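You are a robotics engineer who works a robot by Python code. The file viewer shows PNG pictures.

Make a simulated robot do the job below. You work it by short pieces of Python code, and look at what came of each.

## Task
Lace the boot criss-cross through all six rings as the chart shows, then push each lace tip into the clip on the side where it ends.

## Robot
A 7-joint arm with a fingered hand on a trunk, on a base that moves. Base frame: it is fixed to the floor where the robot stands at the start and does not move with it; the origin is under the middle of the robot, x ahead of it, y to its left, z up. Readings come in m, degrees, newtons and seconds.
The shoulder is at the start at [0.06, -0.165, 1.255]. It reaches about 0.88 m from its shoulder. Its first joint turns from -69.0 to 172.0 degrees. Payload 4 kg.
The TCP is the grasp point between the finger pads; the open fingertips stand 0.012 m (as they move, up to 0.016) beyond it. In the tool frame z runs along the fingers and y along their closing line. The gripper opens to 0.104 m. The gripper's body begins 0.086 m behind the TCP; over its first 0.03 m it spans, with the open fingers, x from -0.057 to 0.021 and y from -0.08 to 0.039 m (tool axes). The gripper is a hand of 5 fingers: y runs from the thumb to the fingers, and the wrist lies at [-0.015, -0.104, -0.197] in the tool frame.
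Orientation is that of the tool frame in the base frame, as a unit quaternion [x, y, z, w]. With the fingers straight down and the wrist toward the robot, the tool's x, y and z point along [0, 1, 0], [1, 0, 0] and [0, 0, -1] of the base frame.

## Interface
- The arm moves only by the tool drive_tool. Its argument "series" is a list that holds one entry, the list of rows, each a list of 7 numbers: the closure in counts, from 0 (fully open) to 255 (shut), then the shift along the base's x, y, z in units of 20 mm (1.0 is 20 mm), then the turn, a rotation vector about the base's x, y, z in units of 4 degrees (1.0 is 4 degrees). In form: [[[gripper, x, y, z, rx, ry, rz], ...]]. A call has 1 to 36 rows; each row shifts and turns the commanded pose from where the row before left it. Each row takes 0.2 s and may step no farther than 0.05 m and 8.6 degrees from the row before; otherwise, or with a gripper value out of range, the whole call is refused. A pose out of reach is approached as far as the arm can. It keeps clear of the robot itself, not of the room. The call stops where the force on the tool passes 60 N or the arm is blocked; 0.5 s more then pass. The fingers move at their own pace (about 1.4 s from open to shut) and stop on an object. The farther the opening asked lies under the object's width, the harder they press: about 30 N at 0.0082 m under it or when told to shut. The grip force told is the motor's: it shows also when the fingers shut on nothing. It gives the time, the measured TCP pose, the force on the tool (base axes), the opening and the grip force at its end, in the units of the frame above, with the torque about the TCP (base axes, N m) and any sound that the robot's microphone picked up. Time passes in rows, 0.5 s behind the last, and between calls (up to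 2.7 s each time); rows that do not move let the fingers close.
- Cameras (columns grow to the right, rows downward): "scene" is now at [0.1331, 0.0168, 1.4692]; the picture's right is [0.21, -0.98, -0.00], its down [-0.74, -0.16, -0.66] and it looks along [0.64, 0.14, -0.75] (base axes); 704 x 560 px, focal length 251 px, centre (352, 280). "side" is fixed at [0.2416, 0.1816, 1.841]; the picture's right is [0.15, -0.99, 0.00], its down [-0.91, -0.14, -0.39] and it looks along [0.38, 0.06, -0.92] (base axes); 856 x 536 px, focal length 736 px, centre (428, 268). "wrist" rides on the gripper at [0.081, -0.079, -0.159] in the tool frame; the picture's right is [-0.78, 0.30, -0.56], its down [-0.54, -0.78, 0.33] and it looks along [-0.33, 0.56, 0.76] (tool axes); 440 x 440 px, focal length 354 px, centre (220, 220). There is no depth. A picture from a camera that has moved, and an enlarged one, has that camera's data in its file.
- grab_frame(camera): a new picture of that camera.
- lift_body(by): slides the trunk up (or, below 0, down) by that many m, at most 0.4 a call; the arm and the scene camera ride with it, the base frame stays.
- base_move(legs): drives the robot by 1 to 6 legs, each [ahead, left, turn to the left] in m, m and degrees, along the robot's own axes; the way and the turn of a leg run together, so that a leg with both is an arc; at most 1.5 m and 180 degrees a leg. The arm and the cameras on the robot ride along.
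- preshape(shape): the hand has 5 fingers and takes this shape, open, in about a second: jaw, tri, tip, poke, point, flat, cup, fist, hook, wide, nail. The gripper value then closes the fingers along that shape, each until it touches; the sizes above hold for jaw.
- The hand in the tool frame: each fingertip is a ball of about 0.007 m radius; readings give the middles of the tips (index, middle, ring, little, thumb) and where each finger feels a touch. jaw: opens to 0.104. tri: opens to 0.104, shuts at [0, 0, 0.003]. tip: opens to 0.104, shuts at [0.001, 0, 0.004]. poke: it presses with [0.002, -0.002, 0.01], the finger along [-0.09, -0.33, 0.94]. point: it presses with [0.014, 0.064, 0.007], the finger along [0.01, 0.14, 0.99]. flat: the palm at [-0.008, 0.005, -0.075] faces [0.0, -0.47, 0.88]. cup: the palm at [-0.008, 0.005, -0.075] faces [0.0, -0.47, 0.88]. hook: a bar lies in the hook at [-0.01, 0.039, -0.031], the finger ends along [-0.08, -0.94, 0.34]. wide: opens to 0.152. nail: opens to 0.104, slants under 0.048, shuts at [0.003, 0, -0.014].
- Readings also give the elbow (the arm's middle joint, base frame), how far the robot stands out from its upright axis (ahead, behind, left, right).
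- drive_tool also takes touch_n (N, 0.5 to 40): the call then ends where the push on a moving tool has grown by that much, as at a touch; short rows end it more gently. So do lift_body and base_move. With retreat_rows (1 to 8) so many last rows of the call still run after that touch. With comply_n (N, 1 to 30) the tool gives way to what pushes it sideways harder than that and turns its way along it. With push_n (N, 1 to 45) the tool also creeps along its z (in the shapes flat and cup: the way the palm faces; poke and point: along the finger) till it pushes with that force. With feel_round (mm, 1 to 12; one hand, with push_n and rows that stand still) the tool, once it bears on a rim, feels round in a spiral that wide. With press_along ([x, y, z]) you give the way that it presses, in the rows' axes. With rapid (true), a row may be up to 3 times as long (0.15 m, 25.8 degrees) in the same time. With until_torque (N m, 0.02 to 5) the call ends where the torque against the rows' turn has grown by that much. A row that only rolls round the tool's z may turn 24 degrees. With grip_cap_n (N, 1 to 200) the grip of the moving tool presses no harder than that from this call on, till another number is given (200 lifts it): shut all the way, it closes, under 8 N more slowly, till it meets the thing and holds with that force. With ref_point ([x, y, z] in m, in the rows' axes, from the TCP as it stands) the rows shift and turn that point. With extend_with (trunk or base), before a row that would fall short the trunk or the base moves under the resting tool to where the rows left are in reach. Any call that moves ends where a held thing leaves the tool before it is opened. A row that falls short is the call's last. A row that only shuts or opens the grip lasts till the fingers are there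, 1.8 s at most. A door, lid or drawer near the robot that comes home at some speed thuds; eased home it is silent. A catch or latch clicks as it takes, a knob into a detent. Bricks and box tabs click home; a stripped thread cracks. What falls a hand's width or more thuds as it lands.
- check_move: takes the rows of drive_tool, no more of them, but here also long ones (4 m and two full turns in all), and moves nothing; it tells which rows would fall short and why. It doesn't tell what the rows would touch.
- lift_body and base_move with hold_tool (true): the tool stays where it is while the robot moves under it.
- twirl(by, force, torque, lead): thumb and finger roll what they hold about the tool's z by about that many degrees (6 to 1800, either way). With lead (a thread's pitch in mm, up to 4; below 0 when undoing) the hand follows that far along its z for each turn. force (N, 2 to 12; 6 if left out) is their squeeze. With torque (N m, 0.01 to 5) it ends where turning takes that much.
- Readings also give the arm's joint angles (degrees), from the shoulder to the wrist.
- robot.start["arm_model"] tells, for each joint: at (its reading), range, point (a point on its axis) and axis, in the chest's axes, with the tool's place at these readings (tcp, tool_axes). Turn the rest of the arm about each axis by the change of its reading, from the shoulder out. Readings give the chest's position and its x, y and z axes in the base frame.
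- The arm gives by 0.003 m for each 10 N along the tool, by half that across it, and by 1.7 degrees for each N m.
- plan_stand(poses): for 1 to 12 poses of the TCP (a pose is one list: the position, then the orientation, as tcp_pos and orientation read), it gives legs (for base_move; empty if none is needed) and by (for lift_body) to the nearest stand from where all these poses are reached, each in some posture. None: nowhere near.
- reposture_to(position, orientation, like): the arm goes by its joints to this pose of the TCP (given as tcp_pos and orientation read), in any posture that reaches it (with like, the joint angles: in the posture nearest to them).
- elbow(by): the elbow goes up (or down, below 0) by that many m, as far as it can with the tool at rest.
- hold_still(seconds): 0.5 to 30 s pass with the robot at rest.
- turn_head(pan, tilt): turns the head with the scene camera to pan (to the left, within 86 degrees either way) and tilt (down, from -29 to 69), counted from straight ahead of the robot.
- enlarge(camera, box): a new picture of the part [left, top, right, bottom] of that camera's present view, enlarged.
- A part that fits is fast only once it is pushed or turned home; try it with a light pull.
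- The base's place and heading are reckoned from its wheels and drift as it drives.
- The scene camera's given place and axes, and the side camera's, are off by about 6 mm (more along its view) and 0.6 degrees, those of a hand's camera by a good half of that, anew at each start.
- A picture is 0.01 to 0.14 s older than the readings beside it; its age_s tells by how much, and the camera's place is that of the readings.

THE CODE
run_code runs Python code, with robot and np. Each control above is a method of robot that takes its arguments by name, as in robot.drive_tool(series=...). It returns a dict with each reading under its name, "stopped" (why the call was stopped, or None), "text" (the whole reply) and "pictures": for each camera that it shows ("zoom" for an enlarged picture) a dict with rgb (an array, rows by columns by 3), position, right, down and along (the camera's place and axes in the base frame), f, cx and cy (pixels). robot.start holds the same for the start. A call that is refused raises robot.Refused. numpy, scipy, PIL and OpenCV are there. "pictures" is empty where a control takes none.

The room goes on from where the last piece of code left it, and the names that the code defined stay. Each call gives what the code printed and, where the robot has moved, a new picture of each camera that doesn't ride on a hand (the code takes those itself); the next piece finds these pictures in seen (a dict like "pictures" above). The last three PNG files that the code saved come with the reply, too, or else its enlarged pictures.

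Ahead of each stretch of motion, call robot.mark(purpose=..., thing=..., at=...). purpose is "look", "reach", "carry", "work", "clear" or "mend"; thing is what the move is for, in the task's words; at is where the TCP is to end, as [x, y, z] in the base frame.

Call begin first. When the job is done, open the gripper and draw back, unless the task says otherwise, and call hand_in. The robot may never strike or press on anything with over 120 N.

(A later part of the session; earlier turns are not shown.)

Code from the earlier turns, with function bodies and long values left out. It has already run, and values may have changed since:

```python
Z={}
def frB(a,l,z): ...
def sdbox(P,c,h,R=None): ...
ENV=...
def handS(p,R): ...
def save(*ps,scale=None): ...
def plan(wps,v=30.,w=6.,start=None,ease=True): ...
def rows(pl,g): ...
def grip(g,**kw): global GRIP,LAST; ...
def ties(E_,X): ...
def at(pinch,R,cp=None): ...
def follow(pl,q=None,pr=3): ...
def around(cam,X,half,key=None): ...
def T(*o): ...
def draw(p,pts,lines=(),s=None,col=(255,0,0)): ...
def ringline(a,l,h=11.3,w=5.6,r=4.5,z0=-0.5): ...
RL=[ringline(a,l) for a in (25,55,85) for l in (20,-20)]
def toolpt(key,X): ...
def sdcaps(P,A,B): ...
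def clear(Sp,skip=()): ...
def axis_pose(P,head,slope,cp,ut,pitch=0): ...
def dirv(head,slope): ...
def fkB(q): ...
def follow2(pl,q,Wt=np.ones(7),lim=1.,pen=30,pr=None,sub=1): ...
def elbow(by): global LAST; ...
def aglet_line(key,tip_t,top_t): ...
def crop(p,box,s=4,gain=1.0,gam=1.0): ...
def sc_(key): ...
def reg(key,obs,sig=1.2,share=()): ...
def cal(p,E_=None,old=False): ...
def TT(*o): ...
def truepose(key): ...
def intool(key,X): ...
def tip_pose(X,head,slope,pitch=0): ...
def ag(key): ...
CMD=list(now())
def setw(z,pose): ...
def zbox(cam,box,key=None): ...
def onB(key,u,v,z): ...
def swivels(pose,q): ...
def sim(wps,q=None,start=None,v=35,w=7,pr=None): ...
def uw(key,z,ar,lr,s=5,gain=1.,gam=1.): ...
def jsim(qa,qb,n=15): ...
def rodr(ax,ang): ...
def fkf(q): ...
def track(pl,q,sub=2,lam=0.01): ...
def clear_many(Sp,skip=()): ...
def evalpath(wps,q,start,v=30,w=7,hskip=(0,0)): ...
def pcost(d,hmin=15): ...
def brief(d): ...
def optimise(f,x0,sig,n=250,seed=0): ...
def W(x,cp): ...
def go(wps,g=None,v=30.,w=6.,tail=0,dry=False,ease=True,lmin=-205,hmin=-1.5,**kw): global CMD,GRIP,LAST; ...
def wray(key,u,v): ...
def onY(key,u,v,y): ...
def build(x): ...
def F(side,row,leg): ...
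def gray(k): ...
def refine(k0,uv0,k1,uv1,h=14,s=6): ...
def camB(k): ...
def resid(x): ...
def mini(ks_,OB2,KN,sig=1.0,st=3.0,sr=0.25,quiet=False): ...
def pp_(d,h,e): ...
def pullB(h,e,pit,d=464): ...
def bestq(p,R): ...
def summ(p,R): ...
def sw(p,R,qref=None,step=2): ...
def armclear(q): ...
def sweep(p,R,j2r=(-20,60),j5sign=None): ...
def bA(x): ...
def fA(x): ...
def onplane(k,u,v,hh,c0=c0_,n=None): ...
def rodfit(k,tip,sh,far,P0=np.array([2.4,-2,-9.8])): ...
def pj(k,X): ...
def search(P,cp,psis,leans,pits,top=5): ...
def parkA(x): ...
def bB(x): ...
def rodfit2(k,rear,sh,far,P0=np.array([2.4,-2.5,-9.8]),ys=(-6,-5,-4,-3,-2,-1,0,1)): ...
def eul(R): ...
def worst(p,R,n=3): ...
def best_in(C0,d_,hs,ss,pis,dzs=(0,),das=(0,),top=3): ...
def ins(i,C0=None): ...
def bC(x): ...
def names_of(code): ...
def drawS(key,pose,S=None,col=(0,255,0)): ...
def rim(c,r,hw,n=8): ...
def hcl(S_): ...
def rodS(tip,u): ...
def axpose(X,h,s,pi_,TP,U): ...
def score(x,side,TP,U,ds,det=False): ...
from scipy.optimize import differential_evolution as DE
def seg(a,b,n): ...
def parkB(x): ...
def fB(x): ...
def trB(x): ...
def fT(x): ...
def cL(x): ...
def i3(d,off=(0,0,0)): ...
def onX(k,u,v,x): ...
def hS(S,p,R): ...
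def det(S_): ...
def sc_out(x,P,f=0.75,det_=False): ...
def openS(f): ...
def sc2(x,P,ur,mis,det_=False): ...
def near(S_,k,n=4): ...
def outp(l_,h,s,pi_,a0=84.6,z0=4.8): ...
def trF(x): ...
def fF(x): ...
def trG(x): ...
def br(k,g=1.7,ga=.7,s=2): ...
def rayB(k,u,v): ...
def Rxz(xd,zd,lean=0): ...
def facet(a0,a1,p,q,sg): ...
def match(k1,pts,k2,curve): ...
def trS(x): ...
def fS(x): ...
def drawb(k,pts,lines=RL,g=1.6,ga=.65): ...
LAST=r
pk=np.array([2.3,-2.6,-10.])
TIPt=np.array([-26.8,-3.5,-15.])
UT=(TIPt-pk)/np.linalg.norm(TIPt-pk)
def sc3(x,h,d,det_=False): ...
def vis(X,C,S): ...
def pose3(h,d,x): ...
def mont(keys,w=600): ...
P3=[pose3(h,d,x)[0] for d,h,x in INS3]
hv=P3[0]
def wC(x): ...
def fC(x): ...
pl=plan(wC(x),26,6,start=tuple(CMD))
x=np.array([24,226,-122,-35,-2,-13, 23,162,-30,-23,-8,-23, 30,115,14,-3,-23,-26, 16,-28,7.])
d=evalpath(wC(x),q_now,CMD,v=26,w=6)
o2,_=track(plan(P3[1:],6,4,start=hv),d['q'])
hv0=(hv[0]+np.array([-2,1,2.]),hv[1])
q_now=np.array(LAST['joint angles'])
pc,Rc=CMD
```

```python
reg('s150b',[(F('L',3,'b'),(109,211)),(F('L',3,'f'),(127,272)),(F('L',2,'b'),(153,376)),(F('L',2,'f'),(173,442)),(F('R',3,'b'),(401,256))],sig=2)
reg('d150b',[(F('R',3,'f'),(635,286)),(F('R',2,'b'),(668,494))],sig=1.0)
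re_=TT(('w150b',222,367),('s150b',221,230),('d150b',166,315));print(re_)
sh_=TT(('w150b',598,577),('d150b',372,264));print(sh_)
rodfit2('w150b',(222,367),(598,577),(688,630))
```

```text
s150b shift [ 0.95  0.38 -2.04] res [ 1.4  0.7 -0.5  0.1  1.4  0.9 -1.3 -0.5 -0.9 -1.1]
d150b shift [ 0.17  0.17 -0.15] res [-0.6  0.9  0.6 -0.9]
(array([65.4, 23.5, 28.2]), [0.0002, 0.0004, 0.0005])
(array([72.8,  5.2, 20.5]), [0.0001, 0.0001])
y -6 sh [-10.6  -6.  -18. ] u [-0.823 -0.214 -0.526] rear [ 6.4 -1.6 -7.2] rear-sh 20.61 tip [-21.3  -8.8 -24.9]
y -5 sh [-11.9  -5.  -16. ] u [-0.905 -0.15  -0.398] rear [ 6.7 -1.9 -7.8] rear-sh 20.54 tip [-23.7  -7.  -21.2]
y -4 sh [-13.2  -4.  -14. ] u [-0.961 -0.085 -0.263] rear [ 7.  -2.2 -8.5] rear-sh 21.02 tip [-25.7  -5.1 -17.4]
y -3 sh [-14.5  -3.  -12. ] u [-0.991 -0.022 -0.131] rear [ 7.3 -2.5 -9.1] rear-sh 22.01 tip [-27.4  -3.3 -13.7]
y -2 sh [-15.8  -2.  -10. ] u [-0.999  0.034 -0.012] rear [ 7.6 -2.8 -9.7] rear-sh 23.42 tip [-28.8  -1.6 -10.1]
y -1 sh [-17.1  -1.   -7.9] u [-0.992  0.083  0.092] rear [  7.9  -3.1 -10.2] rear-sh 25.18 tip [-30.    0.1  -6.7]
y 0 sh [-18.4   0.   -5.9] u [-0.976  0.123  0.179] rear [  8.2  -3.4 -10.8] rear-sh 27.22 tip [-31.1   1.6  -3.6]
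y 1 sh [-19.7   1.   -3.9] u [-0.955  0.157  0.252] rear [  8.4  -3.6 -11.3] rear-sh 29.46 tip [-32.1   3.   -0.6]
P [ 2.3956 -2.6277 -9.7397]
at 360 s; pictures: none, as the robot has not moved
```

```python
r_=np.array(re_[0]);s_=np.array(sh_[0]);u=(s_-r_)/np.linalg.norm(s_-r_);print(np.linalg.norm(s_-r_),u,np.degrees(np.arctan2(u[1],u[0])),np.degrees(np.arcsin(-u[2])))
tip=r_+34*u;print('tip',tip)
o,d=rayB('s150b',377,251);t=(tip-o)@d;print('scene ray near',o+t*d)
for X in (r_,s_,tip,o+t*d): print(np.round(intool('w150b',X),1))
print(Rc.T@u)
save(draw(Z['s150b'],[r_,s_,tip],RL),draw(Z['d150b'],[r_,s_,tip],RL))
```

```text
21.188204265581355 [ 0.3493 -0.8637 -0.3634] -67.98299123204745 21.309748680747475
tip [77.2745 -5.8654 15.8441]
scene ray near [76.7142 -5.8451 15.3357]
[  8.1  -3.2 -10.9]
[-12.7  -4.4 -15. ]
[-25.2  -5.1 -17.5]
[-25.2  -5.8 -17.2]
[-0.9796 -0.0538 -0.1939]
at 360 s; pictures: v0.png, v1.png
```

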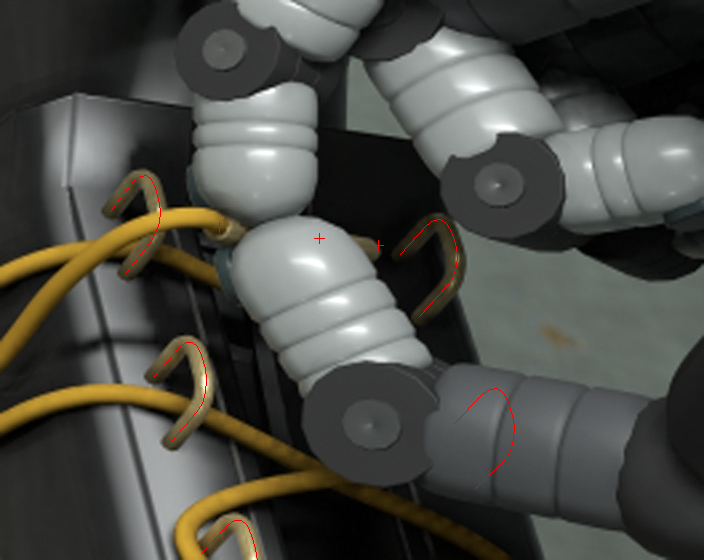

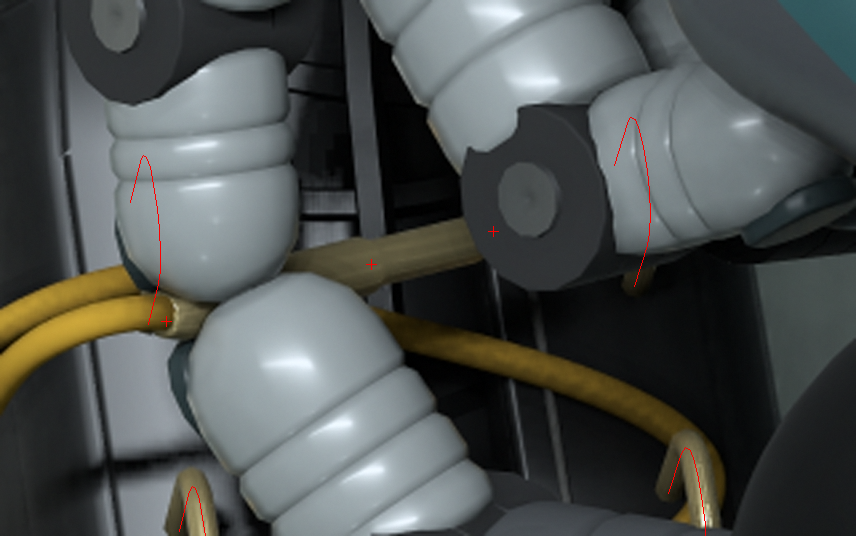

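```python
rear_t=np.array([7.1,-2.3,-8.9]);pc,Rc=CMD
dl=r_-(pc+Rc@rear_t);print(dl)
tipB=(tip+o+t*d)/2
TIPt=Rc.T@(tipB-pc-dl);UT=(TIPt-rear_t)/np.linalg.norm(TIPt-rear_t);pk=rear_t+4.8*UT;print(TIPt,UT,pk)
CMD[0]=pc+dl
print(worst(*CMD))
SOL={}
for h,d_,sb in [(-74,-2,(18,26)),(-82,3,(16,26)),(-92,8,(14,24)),(-102,12.5,(14,24)),(-108,17,(14,24)),(-112,17,(14,24))]:
    so=DE(sc3,[sb,(12,36),(0.3,1.6),(-0.9,0.6)],args=(h,d_),seed=1,popsize=6,maxiter=20,tol=0.02,polish=False)
    (p,R),X,u=pose3(h,d_,so.x);SOL[h]=so.x
    print(h,d_,np.round(so.x,1),round(-so.fun,1),sc3(so.x,h,d_,True),np.round(X-34*u,1))
```

```text
[0.2143 2.98   1.4552]
[-26.1987  -4.4803 -15.3514] [-0.9797 -0.0642 -0.1898] [ 2.3973 -2.6079 -9.8111]
[(50, (6.0, 'clip')), (20, (8.3, 'rings')), (43, (8.4, 'clip'))]
-74 -2 [26.  26.2  0.5 -0.8] 3.1 ({'clip': 3.1, 'rings': 3.1}, {'rings': 2.1}, [(30, (3.1, 'rings')), (43, (3.1, 'clip')), (25, (4.1, 'rings')), (26, (4.5, 'rings'))], array([ 25.7, -33.9,  30.7])) [75.3 11.1 21.3]
-82 3 [25.7 25.3  1.6 -0.9] 1.8 ({'clip': 1.8, 'rings': 1.8}, {'flapR': 4.7, 'rings': 1.5}, [(30, (1.8, 'rings')), (86, (1.8, 'clip')), (9, (2.5, 'clip')), (12, (2.6, 'clip'))], array([ 17.6, -33.7,  29.8])) [80.2  7.7 20. ]
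-92 8 [14.3 25.8  1.6 -0.8] -0.1 ({'clip': -0.1, 'flapR': 0.9, 'rings': -0.1}, {'flapR': 3.8, 'sideR': 3.5, 'rings': 1.8}, [(30, (-0.1, 'rings')), (86, (-0.1, 'clip')), (12, (0.4, 'clip')), (10, (0.5, 'clip'))], array([  6.7, -22.5,  28.2])) [85.1  5.2 13. ]
-102 12.5 [21.  25.8  1.6 -0.9] 1.0 ({'clip': 1.0, 'flapR': 1.0, 'rings': 1.0}, {'flapR': 3.0, 'sideR': 2.7, 'rings': 1.1}, [(10, (1.0, 'clip')), (30, (1.0, 'rings')), (104, (1.0, 'flapR')), (9, (1.2, 'clip'))], array([ -2.8, -29.1,  29.3])) [88.3 -0.4 14.3]
-108 17 [24.  19.8  1.3 -0.9] 1.9 ({'clip': 1.9, 'flapR': 1.9, 'rings': 2.2}, {'flapR': 2.2, 'sideR': 1.9, 'rings': 1.3}, [(95, (1.9, 'clip')), (103, (1.9, 'flapR')), (104, (1.9, 'flapR')), (8, (2.2, 'clip'))], array([ -9.5, -32.8,  23.5])) [88.9 -5.2 13.2]
-112 17 [23.9 18.6  1.  -0.4] 2.3 ({'clip': 2.3, 'flapR': 2.3, 'rings': 3.3}, {'flapR': 1.9, 'sideR': 1.6, 'rings': 1.5}, [(7, (2.3, 'clip')), (103, (2.3, 'flapR')), (8, (2.5, 'clip')), (104, (2.7, 'flapR'))], array([-13.8, -33. ,  22.1])) [90.5 -5.6 12.9]
at 360 s; pictures: none, as the robot has not moved
```

```python
INS3=[(-7,-71,[23,27,1.5,-0.6]),(-1.5,-76,[24,26,1.0,-0.6]),(3,-85,[24,25.5,1.4,-0.8]),(8,-97,[22,25.5,1.5,-0.8]),(12.5,-105,[22,23.5,1.4,-0.8]),(17,-110,[23,19.5,1.2,-0.6])]
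P3=[pose3(h,d_,x)[0] for d_,h,x in INS3]
for (d_,h,x),P in zip(INS3,P3): print(d_,h,eul(P[1]),np.round(P[0]+P[1]@pk,1),sc3(x,h,d_,True)[:2])
robot.mark(purpose="work", thing="lace tip through the right top ring", at=[float(v) for v in frB(*P3[-1][0])])
r=go(P3[:2],v=4,w=3,tail=1,hmin=1)
zbox('wrist',[110,170,350,410],'w151');around('scene',np.array([80,-10,10.]),14,'s151');around('side',np.array([78,-3,12.]),28,'d151')
save(draw(Z['w151'],[],RL),br('s151',1.4,.7),br('d151',1.4,.7))
```

```text
-7 -71 [ 28.6 -30.8  31. ] [73.6 11.5 20.6] ({'clip': 3.7, 'rings': 3.9}, {'rings': 4.7})
-1.5 -76 [ 23.5 -32.   30.1] [77.6  7.2 18.5] ({'clip': 3.4, 'rings': 2.5}, {'rings': 2.0})
3 -85 [ 14.4 -32.   29.6] [82.1  3.8 17.1] ({'clip': 1.6, 'flapR': 4.7, 'rings': 1.0}, {'flapR': 4.5, 'rings': 1.7})
8 -97 [  2.2 -30.1  29.2] [86.6 -0.5 14.4] ({'clip': 0.2, 'flapR': 3.3, 'rings': 1.7}, {'flapR': 2.9, 'sideR': 2.5, 'rings': 1.7})
12.5 -105 [ -6.1 -30.4  27.1] [88.2 -5.1 12.7] ({'clip': 0.0, 'flapR': 2.5, 'rings': 3.6}, {'flapR': 2.6, 'sideR': 2.3, 'rings': 1.3})
17 -110 [-11.7 -31.9  23. ] [88.2 -9.5 11. ] ({'clip': 1.7, 'flapR': 2.0, 'rings': 3.2}, {'flapR': 2.2, 'sideR': 1.9, 'rings': 1.4})
rows 8 hand ((2.5, 'rings'), 6, 7) elbow l min -135 joint margin 47 err 0.1 arm (74.3, 'toe') end [   4.   52.    2.   97.  100.  -43.  -17. -378. -134.   62.]
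t 362.1 stop None tcpB [83.3 11.   9.8] F [-0.2, 0.8, 0.2] w 0.0 gf 5.3 q [3.6, 51.2, 2.5, 96.8, 100.3, -43.4, -17.3] elbow [-379. -130.   60.] tips [0.0044, 0.0034, -0.0138] [0.0026, -0.0104, -0.0146] chestz 1.2543
    touch: [[0.0019, 0.0001, -0.009], -, -, -, [0.0018, -0.0048, -0.0089]]
    joints allow a turn about the tool's z of: [180.0, -150.0]
read-cmd [-0.17 -0.67 -1.37] [ 0.26 -0.17 -0.03]
at 362 s; pictures: scene, side, v0.png, v1.png, v2.png
```

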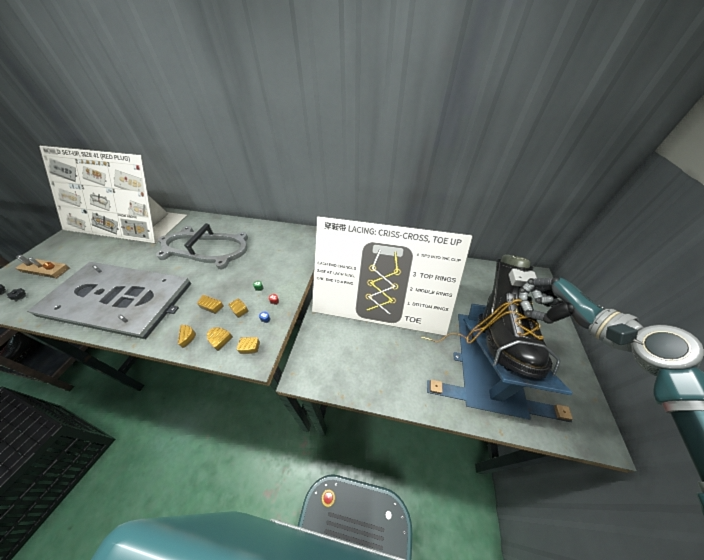

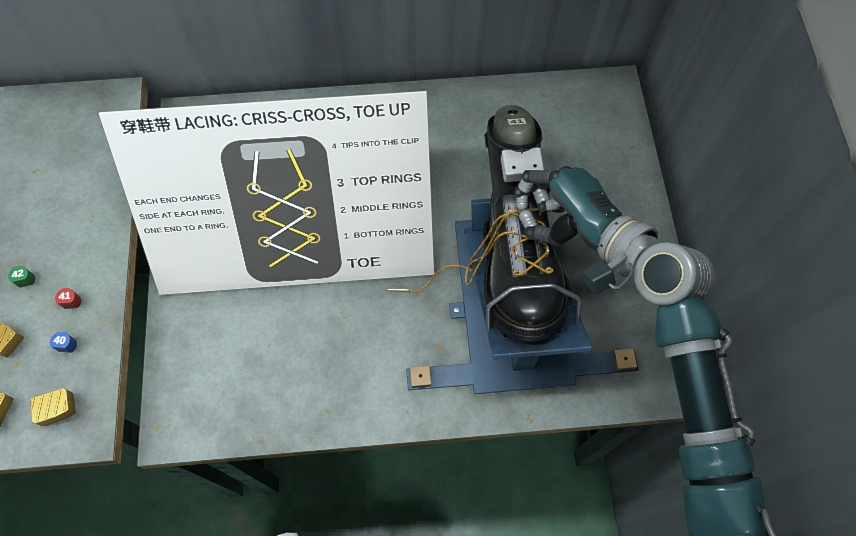

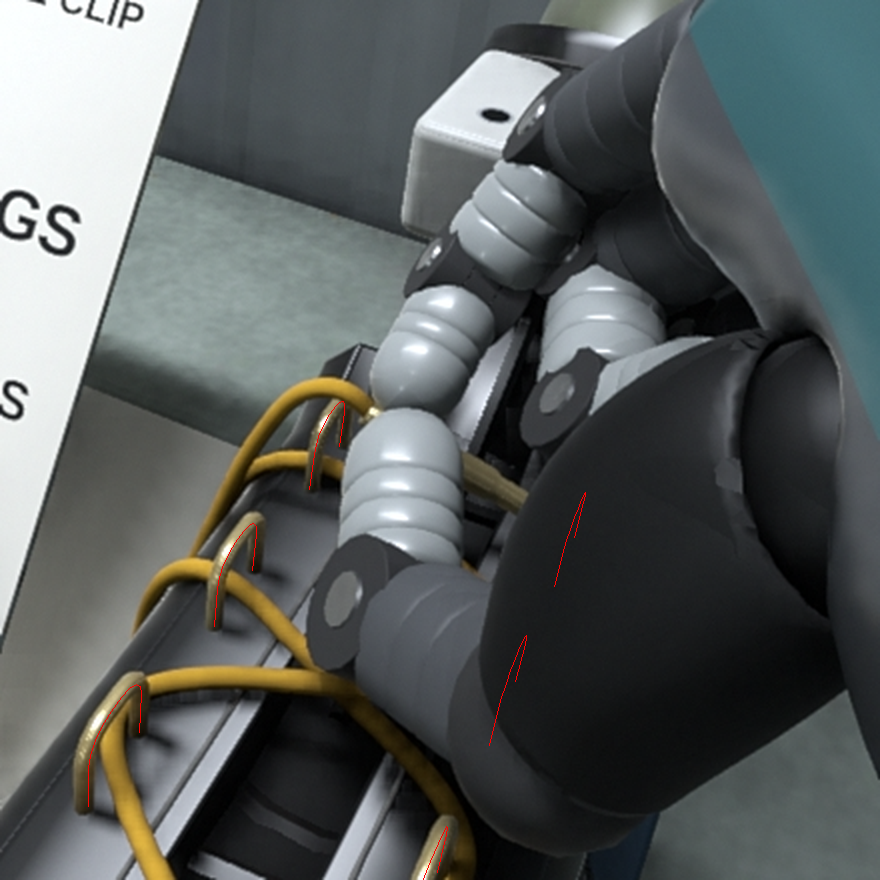

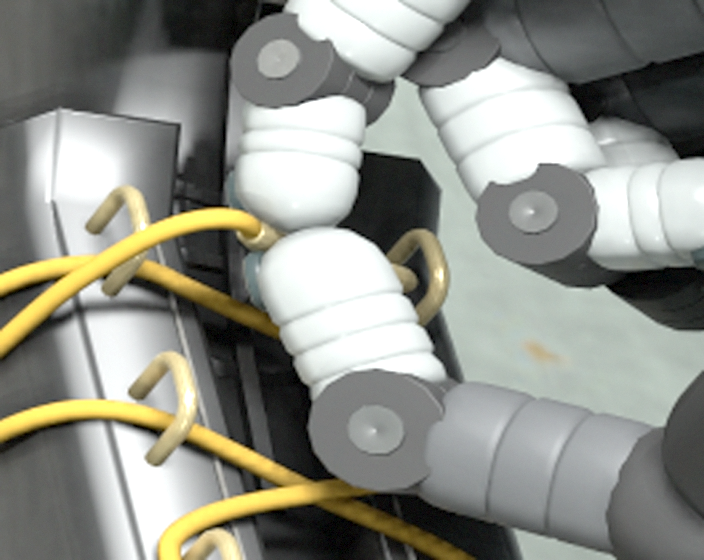

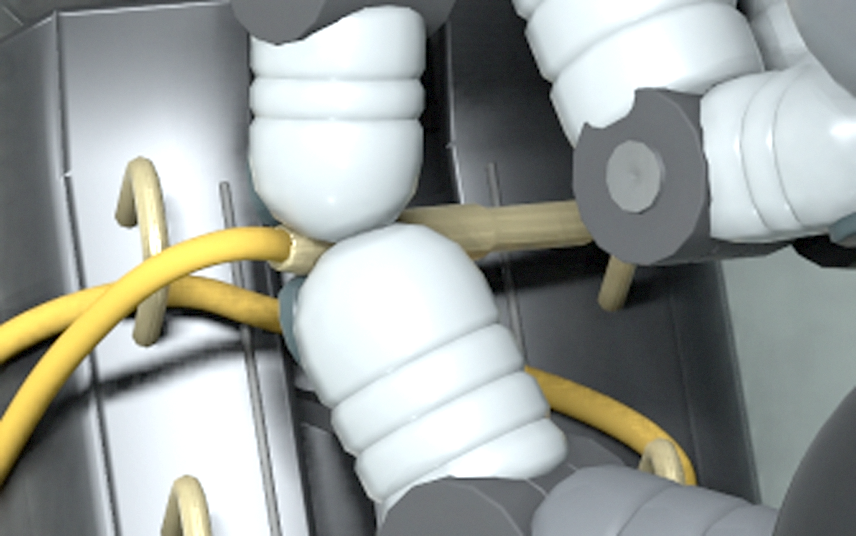

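```python
reg('w151',[(F('L',1,'f'),(82,808)),(F('L',1,'b'),(138,732)),(F('L',2,'f'),(214,628)),(F('L',2,'b'),(255,568)),(F('L',3,'f'),(314,487)),(F('L',3,'b'),(343,443))],sig=3)
reg('s151',[(F('L',3,'b'),(92,229)),(F('L',3,'f'),(110,290)),(F('L',2,'b'),(136,394)),(F('L',2,'f'),(154,459))],sig=2)
reg('d151',[(F('L',3,'b'),(126,216)),(F('L',3,'f'),(145,336)),(F('R',3,'f'),(611,301))],sig=1.5)
r_=np.array(TT(('s151',252,236),('d151',285,249))[0]);print('rear',r_,'model',CMD[0]+CMD[1]@rear_t)
s_=TT(('w151',497,487),('d151',492,228));print(s_);s_=np.array(s_[0]);u=(s_-r_)/np.linalg.norm(s_-r_);tip=r_+34*u
o,d=rayB('s151',415,283);t=(tip-o)@d;print('tip',tip,'scene',o+t*d,'model',CMD[0]+CMD[1]@TIPt)
print(match('s151',[(200,222),(150,240),(100,270),(50,305),(10,338)],'d151',[(270,244),(215,246),(160,270),(110,310),(60,370),(10,455)]))
```

```text
w151 shift [ 2.1   1.   -2.96] res [ 3.1  1.3  0.2  1.7  0.5 -3.2 -1.2  0.7 -2.5 -0.8 -1.2 -0. ]
s151 shift [ 0.33  0.92 -0.74] res [ 0.8  0.4 -1.2 -0.3  0.6  0.3 -0.2 -0.3]
d151 shift [ 0.85 -0.22 -1.98] res [ 1.6  2.7 -0.2 -0.8 -1.4 -1.9]
rear [76.2 10.6 19.7] model [76.5569 11.4568 20.4342]
(array([80.4, -8. , 12.2]), [0.0004, 0.0004])
tip [ 83.1692 -20.2635   7.2551] scene [ 83.271  -19.2438   6.6204] model [ 84.0685 -18.6704   6.6101]
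(200, 222) 0.01 1.21 [76.6 17.7 20.4]
(150, 240) 0.0 3.62 [64.7 30.5 28.5]
(100, 270) 0.01 1.76 [90.4 15.2 -9.2]
(50, 305) 0.01 4.32 [74.2 29.4  0.2]
(10, 338) 0.0 4.82 [75.1 30.5 -9.7]
[[76.6076 17.679  20.3572]
 [64.6845 30.4936 28.4737]
 [90.4249 15.1624 -9.1693]
 [74.2271 29.4016  0.1582]
 [75.1057 30.4914 -9.7213]]
at 362 s; pictures: none, as the robot has not moved
```

```python
CMD[0]=CMD[0]+np.array([-0.5,-0.7,-0.3])
for h,d_ in [(-76,-1),(-78,2),(-82,4),(-88,6),(-94,9),(-102,12.5),(-108,16),(-114,16.5)]:
  for sb in [(2,6),(9,12)]:
    so=DE(sc3,[sb,(12,36),(0.3,2.2),(-0.9,0.6)],args=(h,d_),seed=1,popsize=6,maxiter=16,tol=0.02,polish=False)
    (p,R),X,u=pose3(h,d_,so.x)
    print(h,d_,np.round(so.x,1),round(-so.fun,1),sc3(so.x,h,d_,True)[2][:3],np.round(X-34*u,1))
```

```text
-76 -1 [ 5.9 22.1  2.  -0.9] 2.6 [(43, (2.6, 'clip')), (30, (2.7, 'rings')), (103, (3.0, 'flapR'))] [75.7 13.8 10.6]
-76 -1 [10.4 23.2  1.8 -0.9] 2.6 [(30, (2.6, 'rings')), (43, (2.6, 'clip')), (86, (3.2, 'clip'))] [75.8 13.4 13.2]
-78 2 [ 4.7 22.3  2.1 -0.9] 1.9 [(30, (1.9, 'rings')), (86, (1.9, 'clip')), (12, (2.2, 'clip'))] [77.5 11.2  9.7]
-78 2 [11.9 23.8  2.1 -0.9] 2.0 [(30, (2.0, 'rings')), (86, (2.0, 'clip')), (43, (2.6, 'clip'))] [77.6 10.6 13.6]
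-82 4 [ 4.2 23.5  2.2 -0.9] 0.9 [(30, (0.9, 'rings')), (86, (0.9, 'clip')), (12, (1.2, 'clip'))] [79.9  9.6  9.4]
-82 4 [11.9 24.3  2.2 -0.8] 1.0 [(86, (1.0, 'clip')), (30, (1.1, 'rings')), (12, (1.8, 'clip'))] [80.1  9.1 13.4]
-88 6 [ 5.3 25.6  2.1 -0.9] 0.2 [(30, (0.2, 'rings')), (86, (0.2, 'clip')), (104, (0.2, 'flapR'))] [83.1  7.9  9.7]
-88 6 [11.7 25.4  2.2 -0.8] 0.4 [(86, (0.4, 'clip')), (30, (0.5, 'rings')), (12, (1.0, 'clip'))] [83.2  7.4 12.9]
-94 9 [ 5.9 26.3  2.2 -0.8] -0.3 [(10, (-0.3, 'clip')), (86, (-0.3, 'clip')), (104, (-0.3, 'flapR'))] [86.   4.8  9.8]
-94 9 [11.8 26.4  2.2 -0.9] 0.5 [(30, (0.5, 'rings')), (86, (0.5, 'clip')), (104, (0.5, 'flapR'))] [85.8  4.4 12.3]
-102 12.5 [ 5.8 26.7  2.2 -0.9] -0.9 [(10, (-0.9, 'clip')), (104, (-0.9, 'flapR')), (12, (-0.5, 'clip'))] [88.6  0.9  9.4]
-102 12.5 [11.9 26.3  2.2 -0.8] 0.0 [(10, (0.0, 'clip')), (104, (0.0, 'flapR')), (9, (0.1, 'clip'))] [88.6  0.6 11.6]
-108 16 [ 6.  26.3  2.2 -0.6] -1.1 [(10, (-1.1, 'clip')), (104, (-1.0, 'flapR')), (11, (-0.7, 'clip'))] [90.  -3.   9.1]
-108 16 [11.1 25.4  2.2 -0.8] -0.3 [(10, (-0.3, 'clip')), (104, (-0.3, 'flapR')), (103, (-0.0, 'flapR'))] [89.6 -3.2 10.7]
-114 16.5 [ 5.9 27.   2.2 -0.9] -0.1 [(103, (-0.1, 'flapR')), (10, (0.1, 'clip')), (11, (0.3, 'clip'))] [91.2 -4.1  9. ]
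-114 16.5 [11.9 25.3  2.2 -0.8] 0.9 [(103, (0.9, 'flapR')), (11, (1.0, 'clip')), (9, (1.1, 'clip'))] [91.1 -4.4 10.8]
at 362 s; pictures: none, as the robot has not moved
```

```python
INS3=[(0.5,-77,[14,24,1.5,-0.7]),(3,-80,[6,23,1.9,-0.8]),(6.3,-89,[7,25.3,2.0,-0.8])]
P3=[pose3(h,d_,x)[0] for d_,h,x in INS3]
for (d_,h,x),P in zip(INS3,P3): print(d_,h,eul(P[1]),np.round(P[0]+P[1]@pk,1),sc3(x,h,d_,True)[:2])
r=go(P3,v=2.5,w=3,tail=1,hmin=-0.6,touch_n=2.5)
zbox('wrist',[110,170,350,410],'w152');around('scene',np.array([80,-5,10.]),15,'s152');around('side',np.array([80,0,10.]),30,'d152')
save(draw(Z['w152'],[],RL),br('s152',1.4,.7),br('d152',1.4,.7))
```

```text
0.5 -77 [ 21.4 -22.4  26.3] [78.   7.1 13.4] ({'clip': 2.3, 'flapR': 3.6, 'rings': 2.0}, {'rings': 1.9})
3 -80 [ 17.9 -14.6  24.1] [79.7  5.6  9.6] ({'clip': 1.1, 'flapR': 2.0, 'rings': 1.3}, {'rings': 1.6})
6.3 -89 [  9.2 -15.3  26.5] [83.8  2.7  9.8] ({'clip': -0.3, 'flapR': 0.6, 'rings': 0.6}, {'sideR': 4.8, 'rings': 1.5})
rows 12 hand ((-0.3, 'clip'), 10, 11) elbow l min -156 joint margin 35 err 0.2 arm (72.4, 'toe') end [   0.   54.   -0.  109.   57.  -37.   15. -390. -141.   69.]
t 364.7 stop None tcpB [90.   2.4  1.5] F [-0.7, -0.4, 1.4] w 0.0 gf 5.0 q [0.7, 54.5, -1.2, 109.7, 56.4, -36.3, 16.5] elbow [-390. -145.   78.] tips [0.0044, 0.0034, -0.0138] [0.0026, -0.0104, -0.0146] chestz 1.2542
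    touch: [[0.0017, -0.0002, -0.0089], -, -, -, [0.0013, -0.0055, -0.0091]]
    joints allow a turn about the tool's z of: [100.0, -10.0]
read-cmd [-0.46 -1.08 -0.36] [ 0.07 -0.06 -0.16]
at 365 s; pictures: scene, side, v0.png, v1.png, v2.png
```

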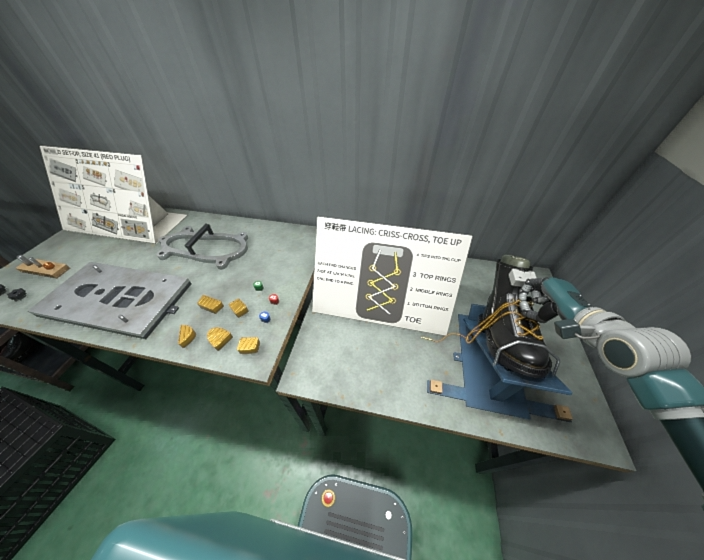

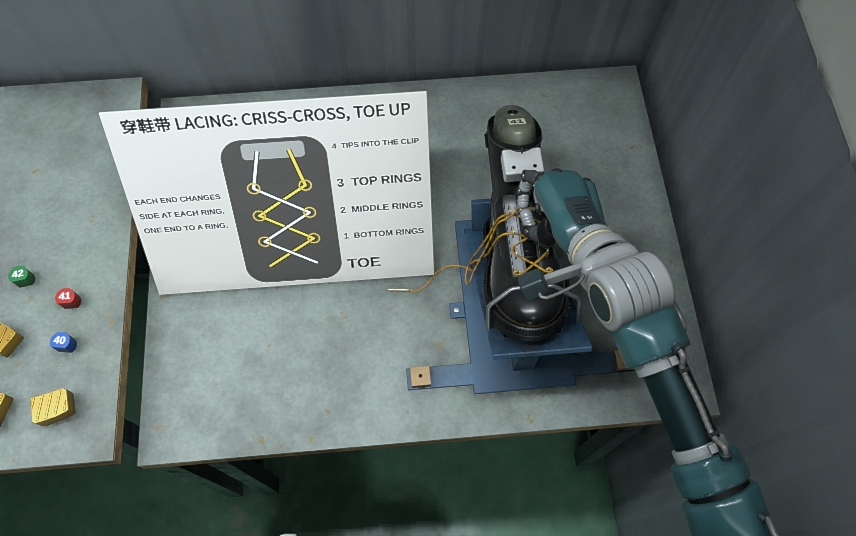

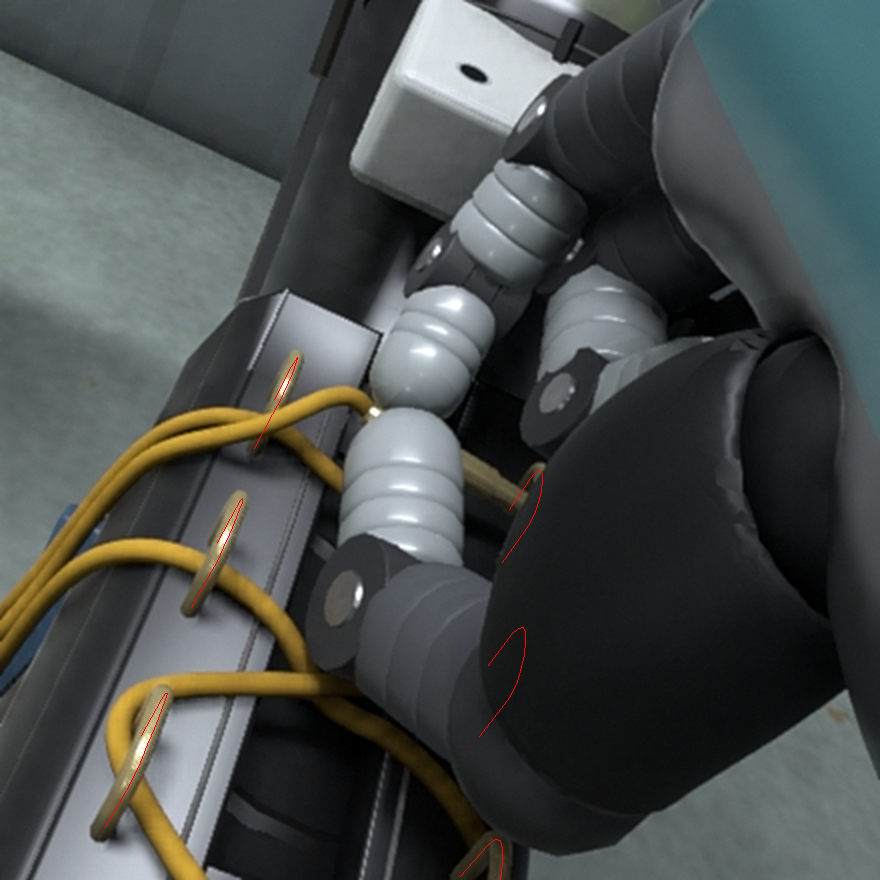

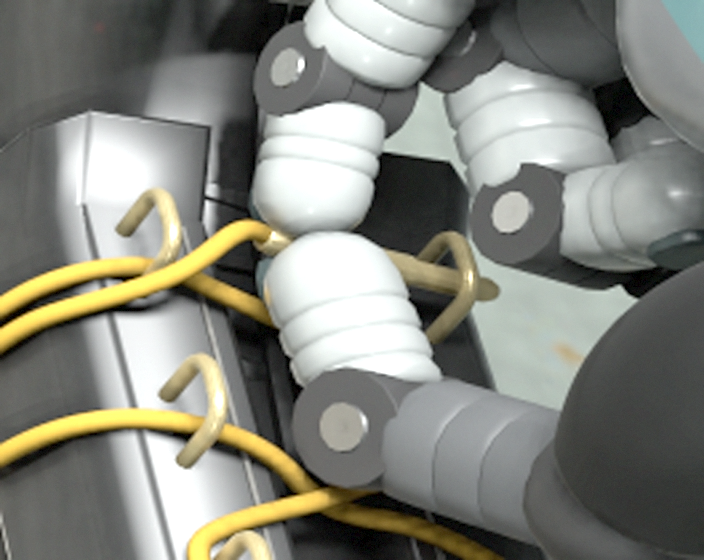

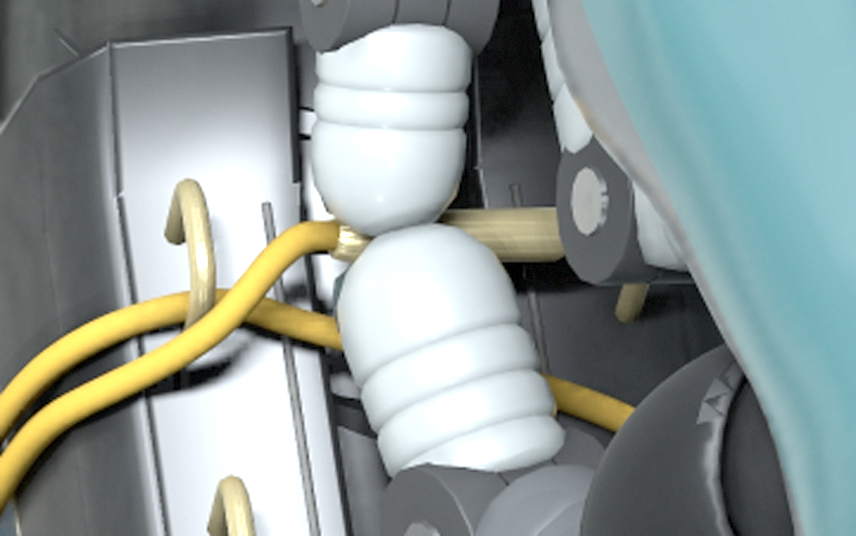

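```python
reg('w152',[(F('L',1,'f'),(99,832)),(F('L',2,'f'),(188,609)),(F('L',3,'f'),(254,452)),((55+3.5,20,10.9),(238,498)),((25+3.5,20,10.9),(163,693))],sig=3)
reg('s152',[(F('L',3,'b'),(124,229)),(F('L',2,'b'),(166,394)),(F('L',2,'f'),(185,460))],sig=2)
reg('d152',[(F('L',3,'b'),(175,236)),(F('R',3,'f'),(626,313))],sig=1.5)
r_=np.array(TT(('s152',262,237),('d152',335,238))[0]);print('rear',r_,'model',CMD[0]+CMD[1]@rear_t)
s_=TT(('w152',497,487),('s152',432,277));print(s_,CMD[0]+CMD[1]@(rear_t+21*UT));s_=np.array(s_[0]);u=(s_-r_)/np.linalg.norm(s_-r_);tip=r_+34*u
o,d=rayB('s152',499,293);t=(tip-o)@d;print('tip',tip,'scene',o+t*d,'model',CMD[0]+CMD[1]@TIPt)
zbox('wrist',[190,250,270,330],'w152b');rodfit2('w152b',(222,367),(598,577),(688,630),ys=(-4,-3))
save(br('w152b',1.5,.7))
```

```text
w152 shift [ 0.77 -0.44 -0.41] res [ 0.9 -2.1 -0.1 -0.1 -2.3 -3.   1.6  1.3 -0.4  3.4]
s152 shift [ 0.51  0.65 -1.41] res [-0.6  0.7  1.2  0.5 -0.6 -1.1]
d152 shift [ 0.41 -0.09 -0.96] res [ 0.8  1.  -0.8 -1. ]
rear [83.5  7.5 10.5] model [83.7204  7.4773 10.3743]
(array([ 77.7, -12.5,  13.9]), [0.0, 0.0]) [ 84.0842 -13.363    7.815 ]
tip [ 74.1539 -24.7279  15.9787] scene [ 75.9604 -20.6044  14.5757] model [ 84.3091 -26.2521   6.2322]
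y -4 sh [-13.2  -4.  -14. ] u [-0.961 -0.085 -0.263] rear [ 7.  -2.2 -8.5] rear-sh 21.02 tip [-25.7  -5.1 -17.4]
y -3 sh [-14.5  -3.  -12. ] u [-0.991 -0.022 -0.131] rear [ 7.3 -2.5 -9.1] rear-sh 22.01 tip [-27.4  -3.3 -13.7]
P [ 2.3956 -2.6277 -9.7397]
at 365 s; pictures: v0.png
```

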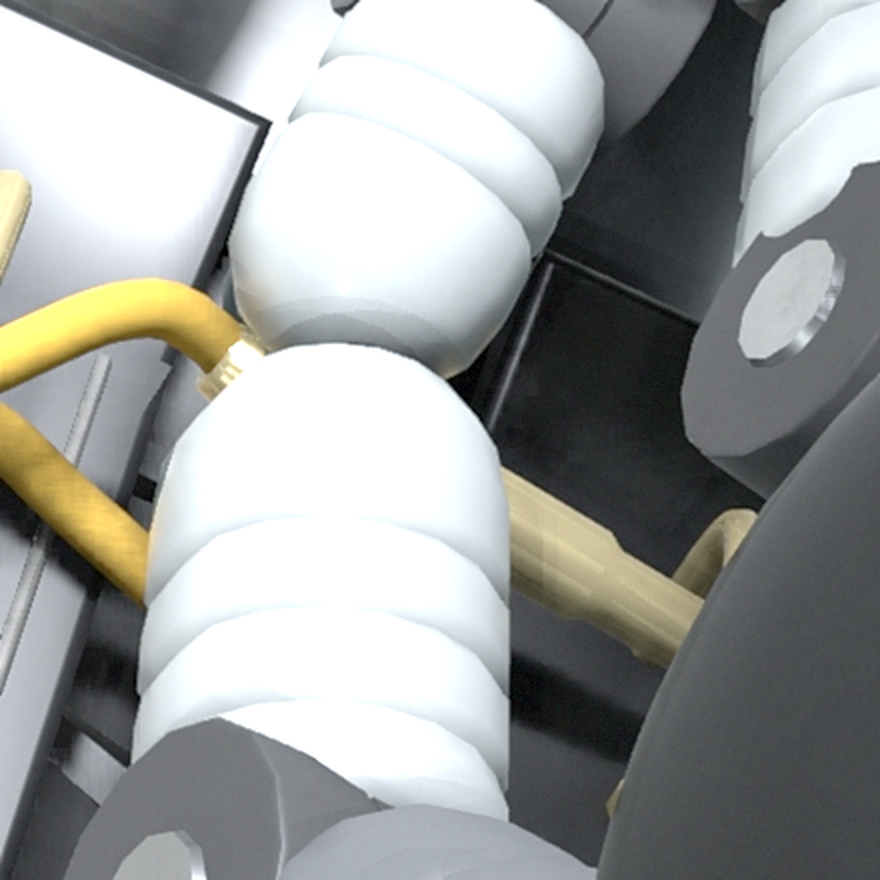

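```python
INS3=[(9,-96.5,[12,26.3,1.9,-0.8]),(13,-106,[19,24.3,1.5,-0.8]),(18.2,-111,[22.5,19.8,1.2,-0.6])]
P3=[pose3(h,d_,x)[0] for d_,h,x in INS3]
for (d_,h,x),P in zip(INS3,P3): print(d_,h,eul(P[1]),np.round(P[0]+P[1]@pk,1),sc3(x,h,d_,True)[:2])
r=go(P3,v=2.5,w=3,tail=1,hmin=-0.8,touch_n=2.5)
zbox('wrist',[110,170,350,410],'w153');around('scene',np.array([80,-10,10.]),15,'s153');around('side',np.array([80,-3,10.]),32,'d153')
save(draw(Z['w153'],[],RL),br('s153',1.4,.7),br('d153',1.4,.7))
```

```text
9 -96.5 [  2.1 -20.1  28.3] [86.4 -0.4 11.1] ({'clip': 0.1, 'flapR': 0.6, 'rings': 1.9}, {'flapR': 4.4, 'sideR': 4.0, 'rings': 1.6})
13 -106 [ -7.2 -27.3  27.4] [88.4 -5.3 11.8] ({'clip': -0.1, 'flapR': 1.9, 'rings': 4.4}, {'flapR': 3.1, 'sideR': 2.8, 'rings': 1.3})
18.2 -111 [-12.7 -31.4  23.2] [ 88.  -10.5  10.4] ({'clip': 3.0, 'flapR': 1.3, 'rings': 2.3}, {'flapR': 2.3, 'sideR': 2.0, 'rings': 1.4})
rows 12 hand ((-0.6, 'clip'), 6, 11) elbow l min -142 joint margin 31 err 0.1 arm (59.9, 'toe') end [  -1.   39.    9.  113.   37.  -47.   40. -395.  -82.    7.]
t 366.8 stop stopped in row 8: the force on the tool changed by as much as was asked; the commanded pose now lies on the row's line, as far along as the tool got tcpB [93.7 -2.6  4. ] F [-1.1, -0.8, 0.1] w 0.0 gf 5.0 q [-1.5, 43.8, 5.2, 112.4, 41.6, -40.4, 30.3] elbow [-403. -104.   27.] tips [0.0044, 0.0045, -0.0127] [0.0026, -0.0104, -0.0146] chestz 1.2542
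    touch: [[0.0024, -0.0008, -0.0091], -, -, -, [0.0021, -0.005, -0.0092]]
    joints allow a turn about the tool's z of: [250.0, -20.0]
    stopped in row 8: the force on the tool changed by as much as was asked; the commanded pose now lies on the row's line, as far along as the tool got
read-cmd [-0.89  7.29  1.61] [-8.54 -3.78  8.31]
CMD reset to reading
at 367 s; pictures: scene, side, v0.png, v1.png, v2.png
```

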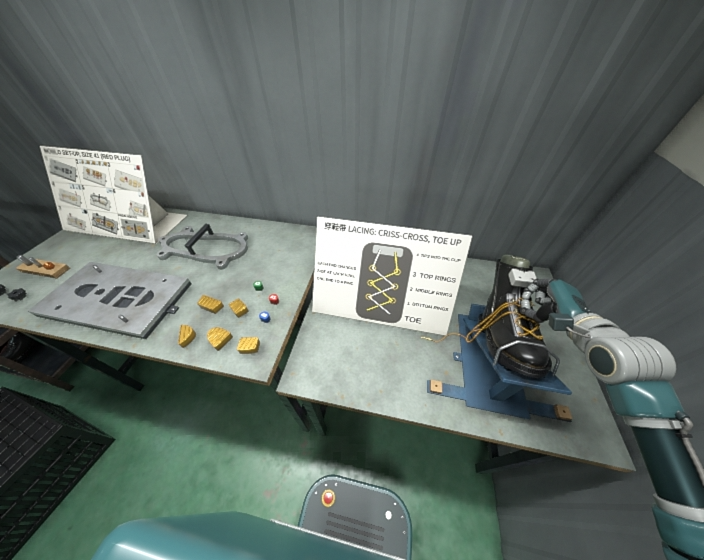

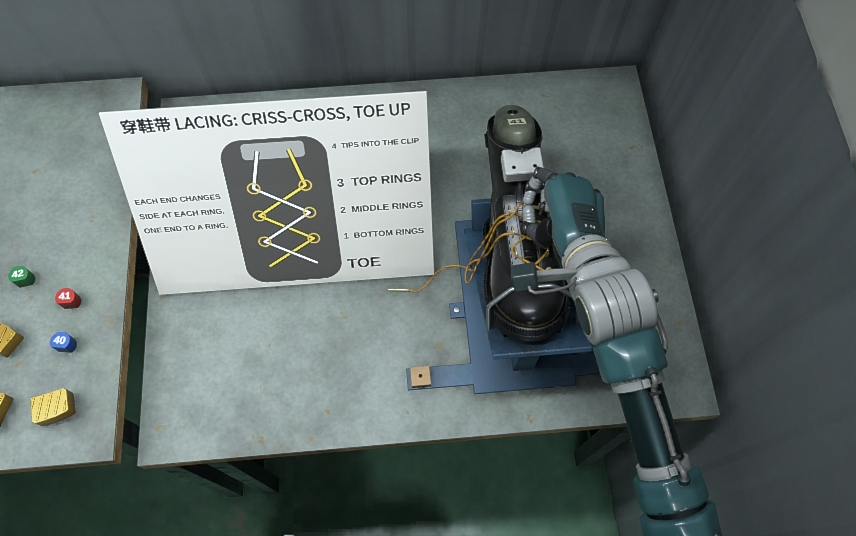

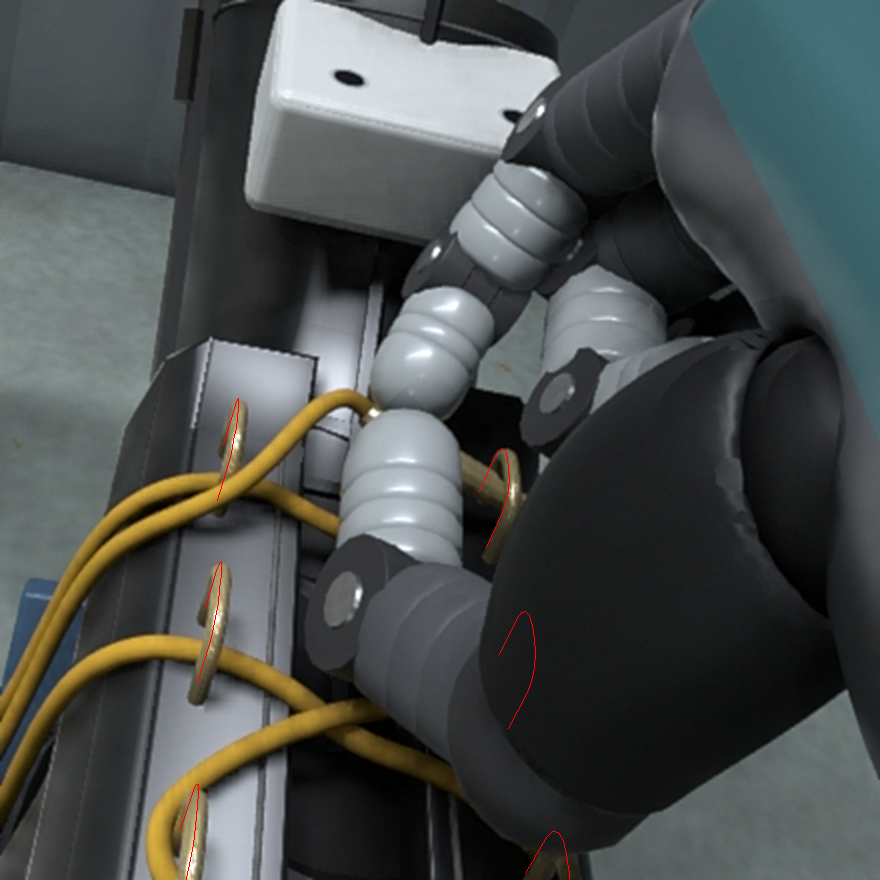

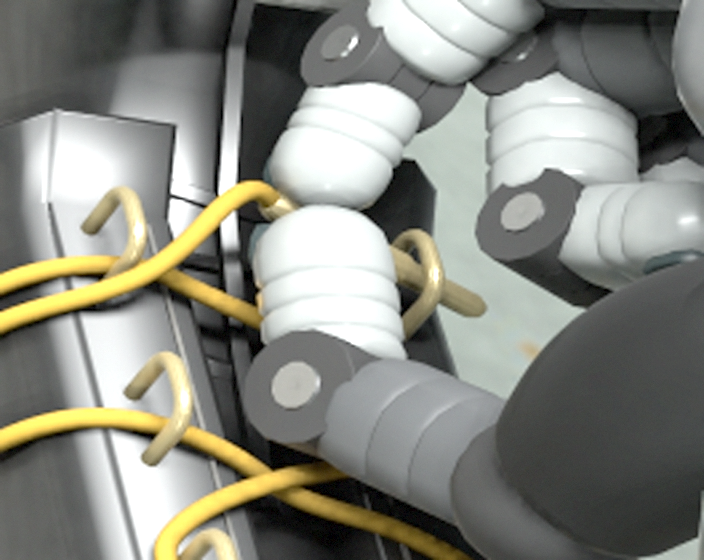

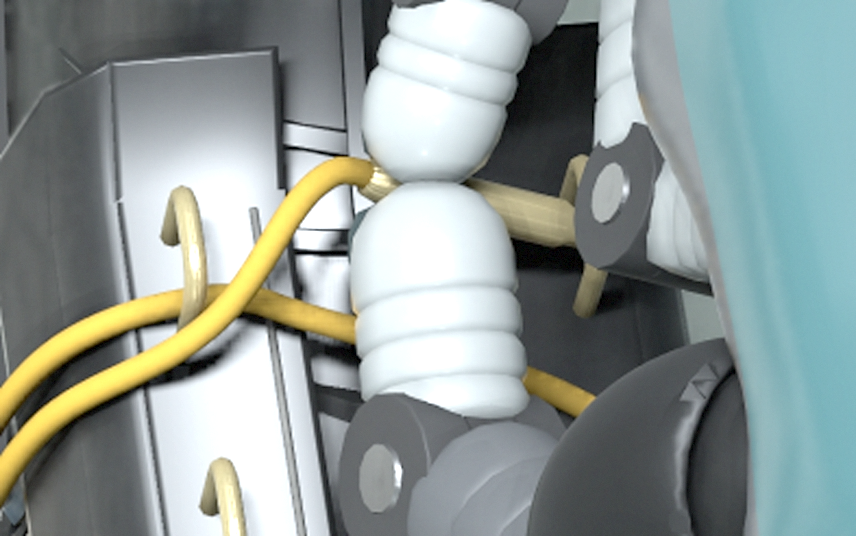

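```python
reg('w153',[(F('L',2,'f'),(197,697)),(F('L',2,'b'),(205,619)),(F('L',3,'f'),(221,511)),(F('L',3,'b'),(226,450)),(F('R',3,'f'),(489,558))],sig=3)
reg('s153',[(F('L',3,'b'),(90,228)),(F('L',2,'b'),(132,393)),(F('L',2,'f'),(151,459))],sig=2)
reg('d153',[(F('L',3,'b'),(170,238)),(F('L',2,'b'),(209,508)),(F('R',3,'f'),(586,310))],sig=1.5)
r_=np.array(TT(('s153',267,197),('d153',370,177))[0]);print('rear',r_,'model',CMD[0]+CMD[1]@rear_t,eul(CMD[1]))
pc,Rc=CMD;pt=r_-Rc@rear_t
print(pt-pc,'tip',pt+Rc@TIPt,worst(pt,Rc,5),det(rodS(pt+Rc@TIPt,Rc@UT)))
tip=pt+Rc@TIPt;o,d=rayB('s153',485,313);t=(tip-o)@d;print(o+t*d)
print(worst(pc+Z['w153']['dl'],Rc,5))
```

```text
w153 shift [ 2.07  0.23 -0.37] res [ 0.8 -1.3  1.3  0.7 -2.5 -1.1 -1.2  3.2  1.3 -1.2]
s153 shift [ 0.66  0.62 -1.49] res [-0.6  0.8  1.2  0.4 -0.6 -1.2]
d153 shift [ 1.02 -0.28 -2.2 ] res [ 1.   1.4  1.7  0.4 -2.7 -1.8]
rear [88.9  2.2 13.7] model [87.5607  1.5047 12.9253] [ -1.8 -23.4  28.7]
[1.3393 0.6953 0.7747] tip [ 82.8542 -30.0186   4.723 ] [(9, (-0.3, 'clip')), (10, (0.3, 'clip')), (12, (0.3, 'clip')), (86, (0.3, 'clip')), (8, (0.9, 'clip'))] {'flapR': 4.6, 'sideR': 4.2, 'rings': 0.6}
[ 81.8606 -30.1632   3.9615]
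[(9, (-1.1, 'clip')), (10, (-1.0, 'clip')), (12, (-0.9, 'clip')), (86, (-0.8, 'clip')), (11, (-0.3, 'clip'))]
at 367 s; pictures: none, as the robot has not moved
```

```python
CMD[0]=pc+np.array([1.5,0.6,0.3])
def sc4(x,h,d_):
    s,pi_,dz,da=x;u=dirv(h,s);X=np.array([85+da,-20,5+dz])+d_*u;p,R=tip_pose(X,h,s,pi_);a=handS(p,R);b=rodS(X,u)
    return -min(hcl(a),(sdbox(a[:,:3],*ENV['clip'])-a[:,3]).min()-1.0,1.6*hcl(b))
for h,d_ in [(-104,12),(-108,12),(-108,14.5),(-113,14.5),(-110,18),(-115,18)]:
    so=DE(sc4,[(16,30),(12,36),(0,2.0),(-1.4,0.6)],args=(h,d_),seed=1,popsize=6,maxiter=20,tol=0.02,polish=False)
    (p,R),X,u=pose3(h,d_,so.x)
    print(h,d_,np.round(so.x,1),round(-so.fun,1),sc3(so.x,h,d_,True)[:2],eul(R),np.round(X-34*u,1))
```

```text
-104 12 [22.6 27.3  1.5 -1.3] 1.9 ({'clip': 2.9, 'flapR': 1.9, 'rings': 1.9}, {'flapR': 2.6, 'sideR': 2.3, 'rings': 1.2}) [ -4.4 -30.3  31.2] [88.7 -0.3 14.9]
-108 12 [22.7 28.5  0.9 -0.9] 2.7 ({'clip': 3.9, 'flapL': 3.9, 'flapR': 2.9, 'rings': 4.8}, {'flapR': 2.0, 'sideR': 1.7, 'rings': 1.7}) [ -8.3 -30.3  32.5] [90.4 -0.7 14.4]
-108 14.5 [27.3 22.9  1.1 -0.6] 2.1 ({'clip': 3.2, 'flapR': 2.2, 'rings': 2.4}, {'flapR': 1.6, 'sideR': 1.3, 'rings': 1.3}) [ -8.7 -35.7  27.4] [89.8 -3.5 15. ]
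-113 14.5 [21.9 26.3  0.9 -0.1] 2.7 ({'clip': 3.8, 'flapL': 4.1, 'flapR': 2.8}, {'flapR': 2.1, 'sideR': 1.7, 'rings': 1.7}) [-13.7 -29.9  30. ] [91.9 -3.3 13.2]
-110 18 [24.2 18.8  1.3 -0.8] 2.0 ({'clip': 3.0, 'flapR': 2.0, 'rings': 2.1}, {'flapR': 2.1, 'sideR': 1.8, 'rings': 1.3}) [-11.7 -33.2  22.5] [89.2 -6.3 12.8]
-115 18 [24.  17.7  1.  -0.2] 2.3 ({'clip': 3.4, 'flapR': 2.4, 'rings': 2.4}, {'flapR': 1.9, 'sideR': 1.5, 'rings': 1.5}) [-16.9 -33.1  21.2] [91.  -6.7 12.5]
at 367 s; pictures: none, as the robot has not moved
```

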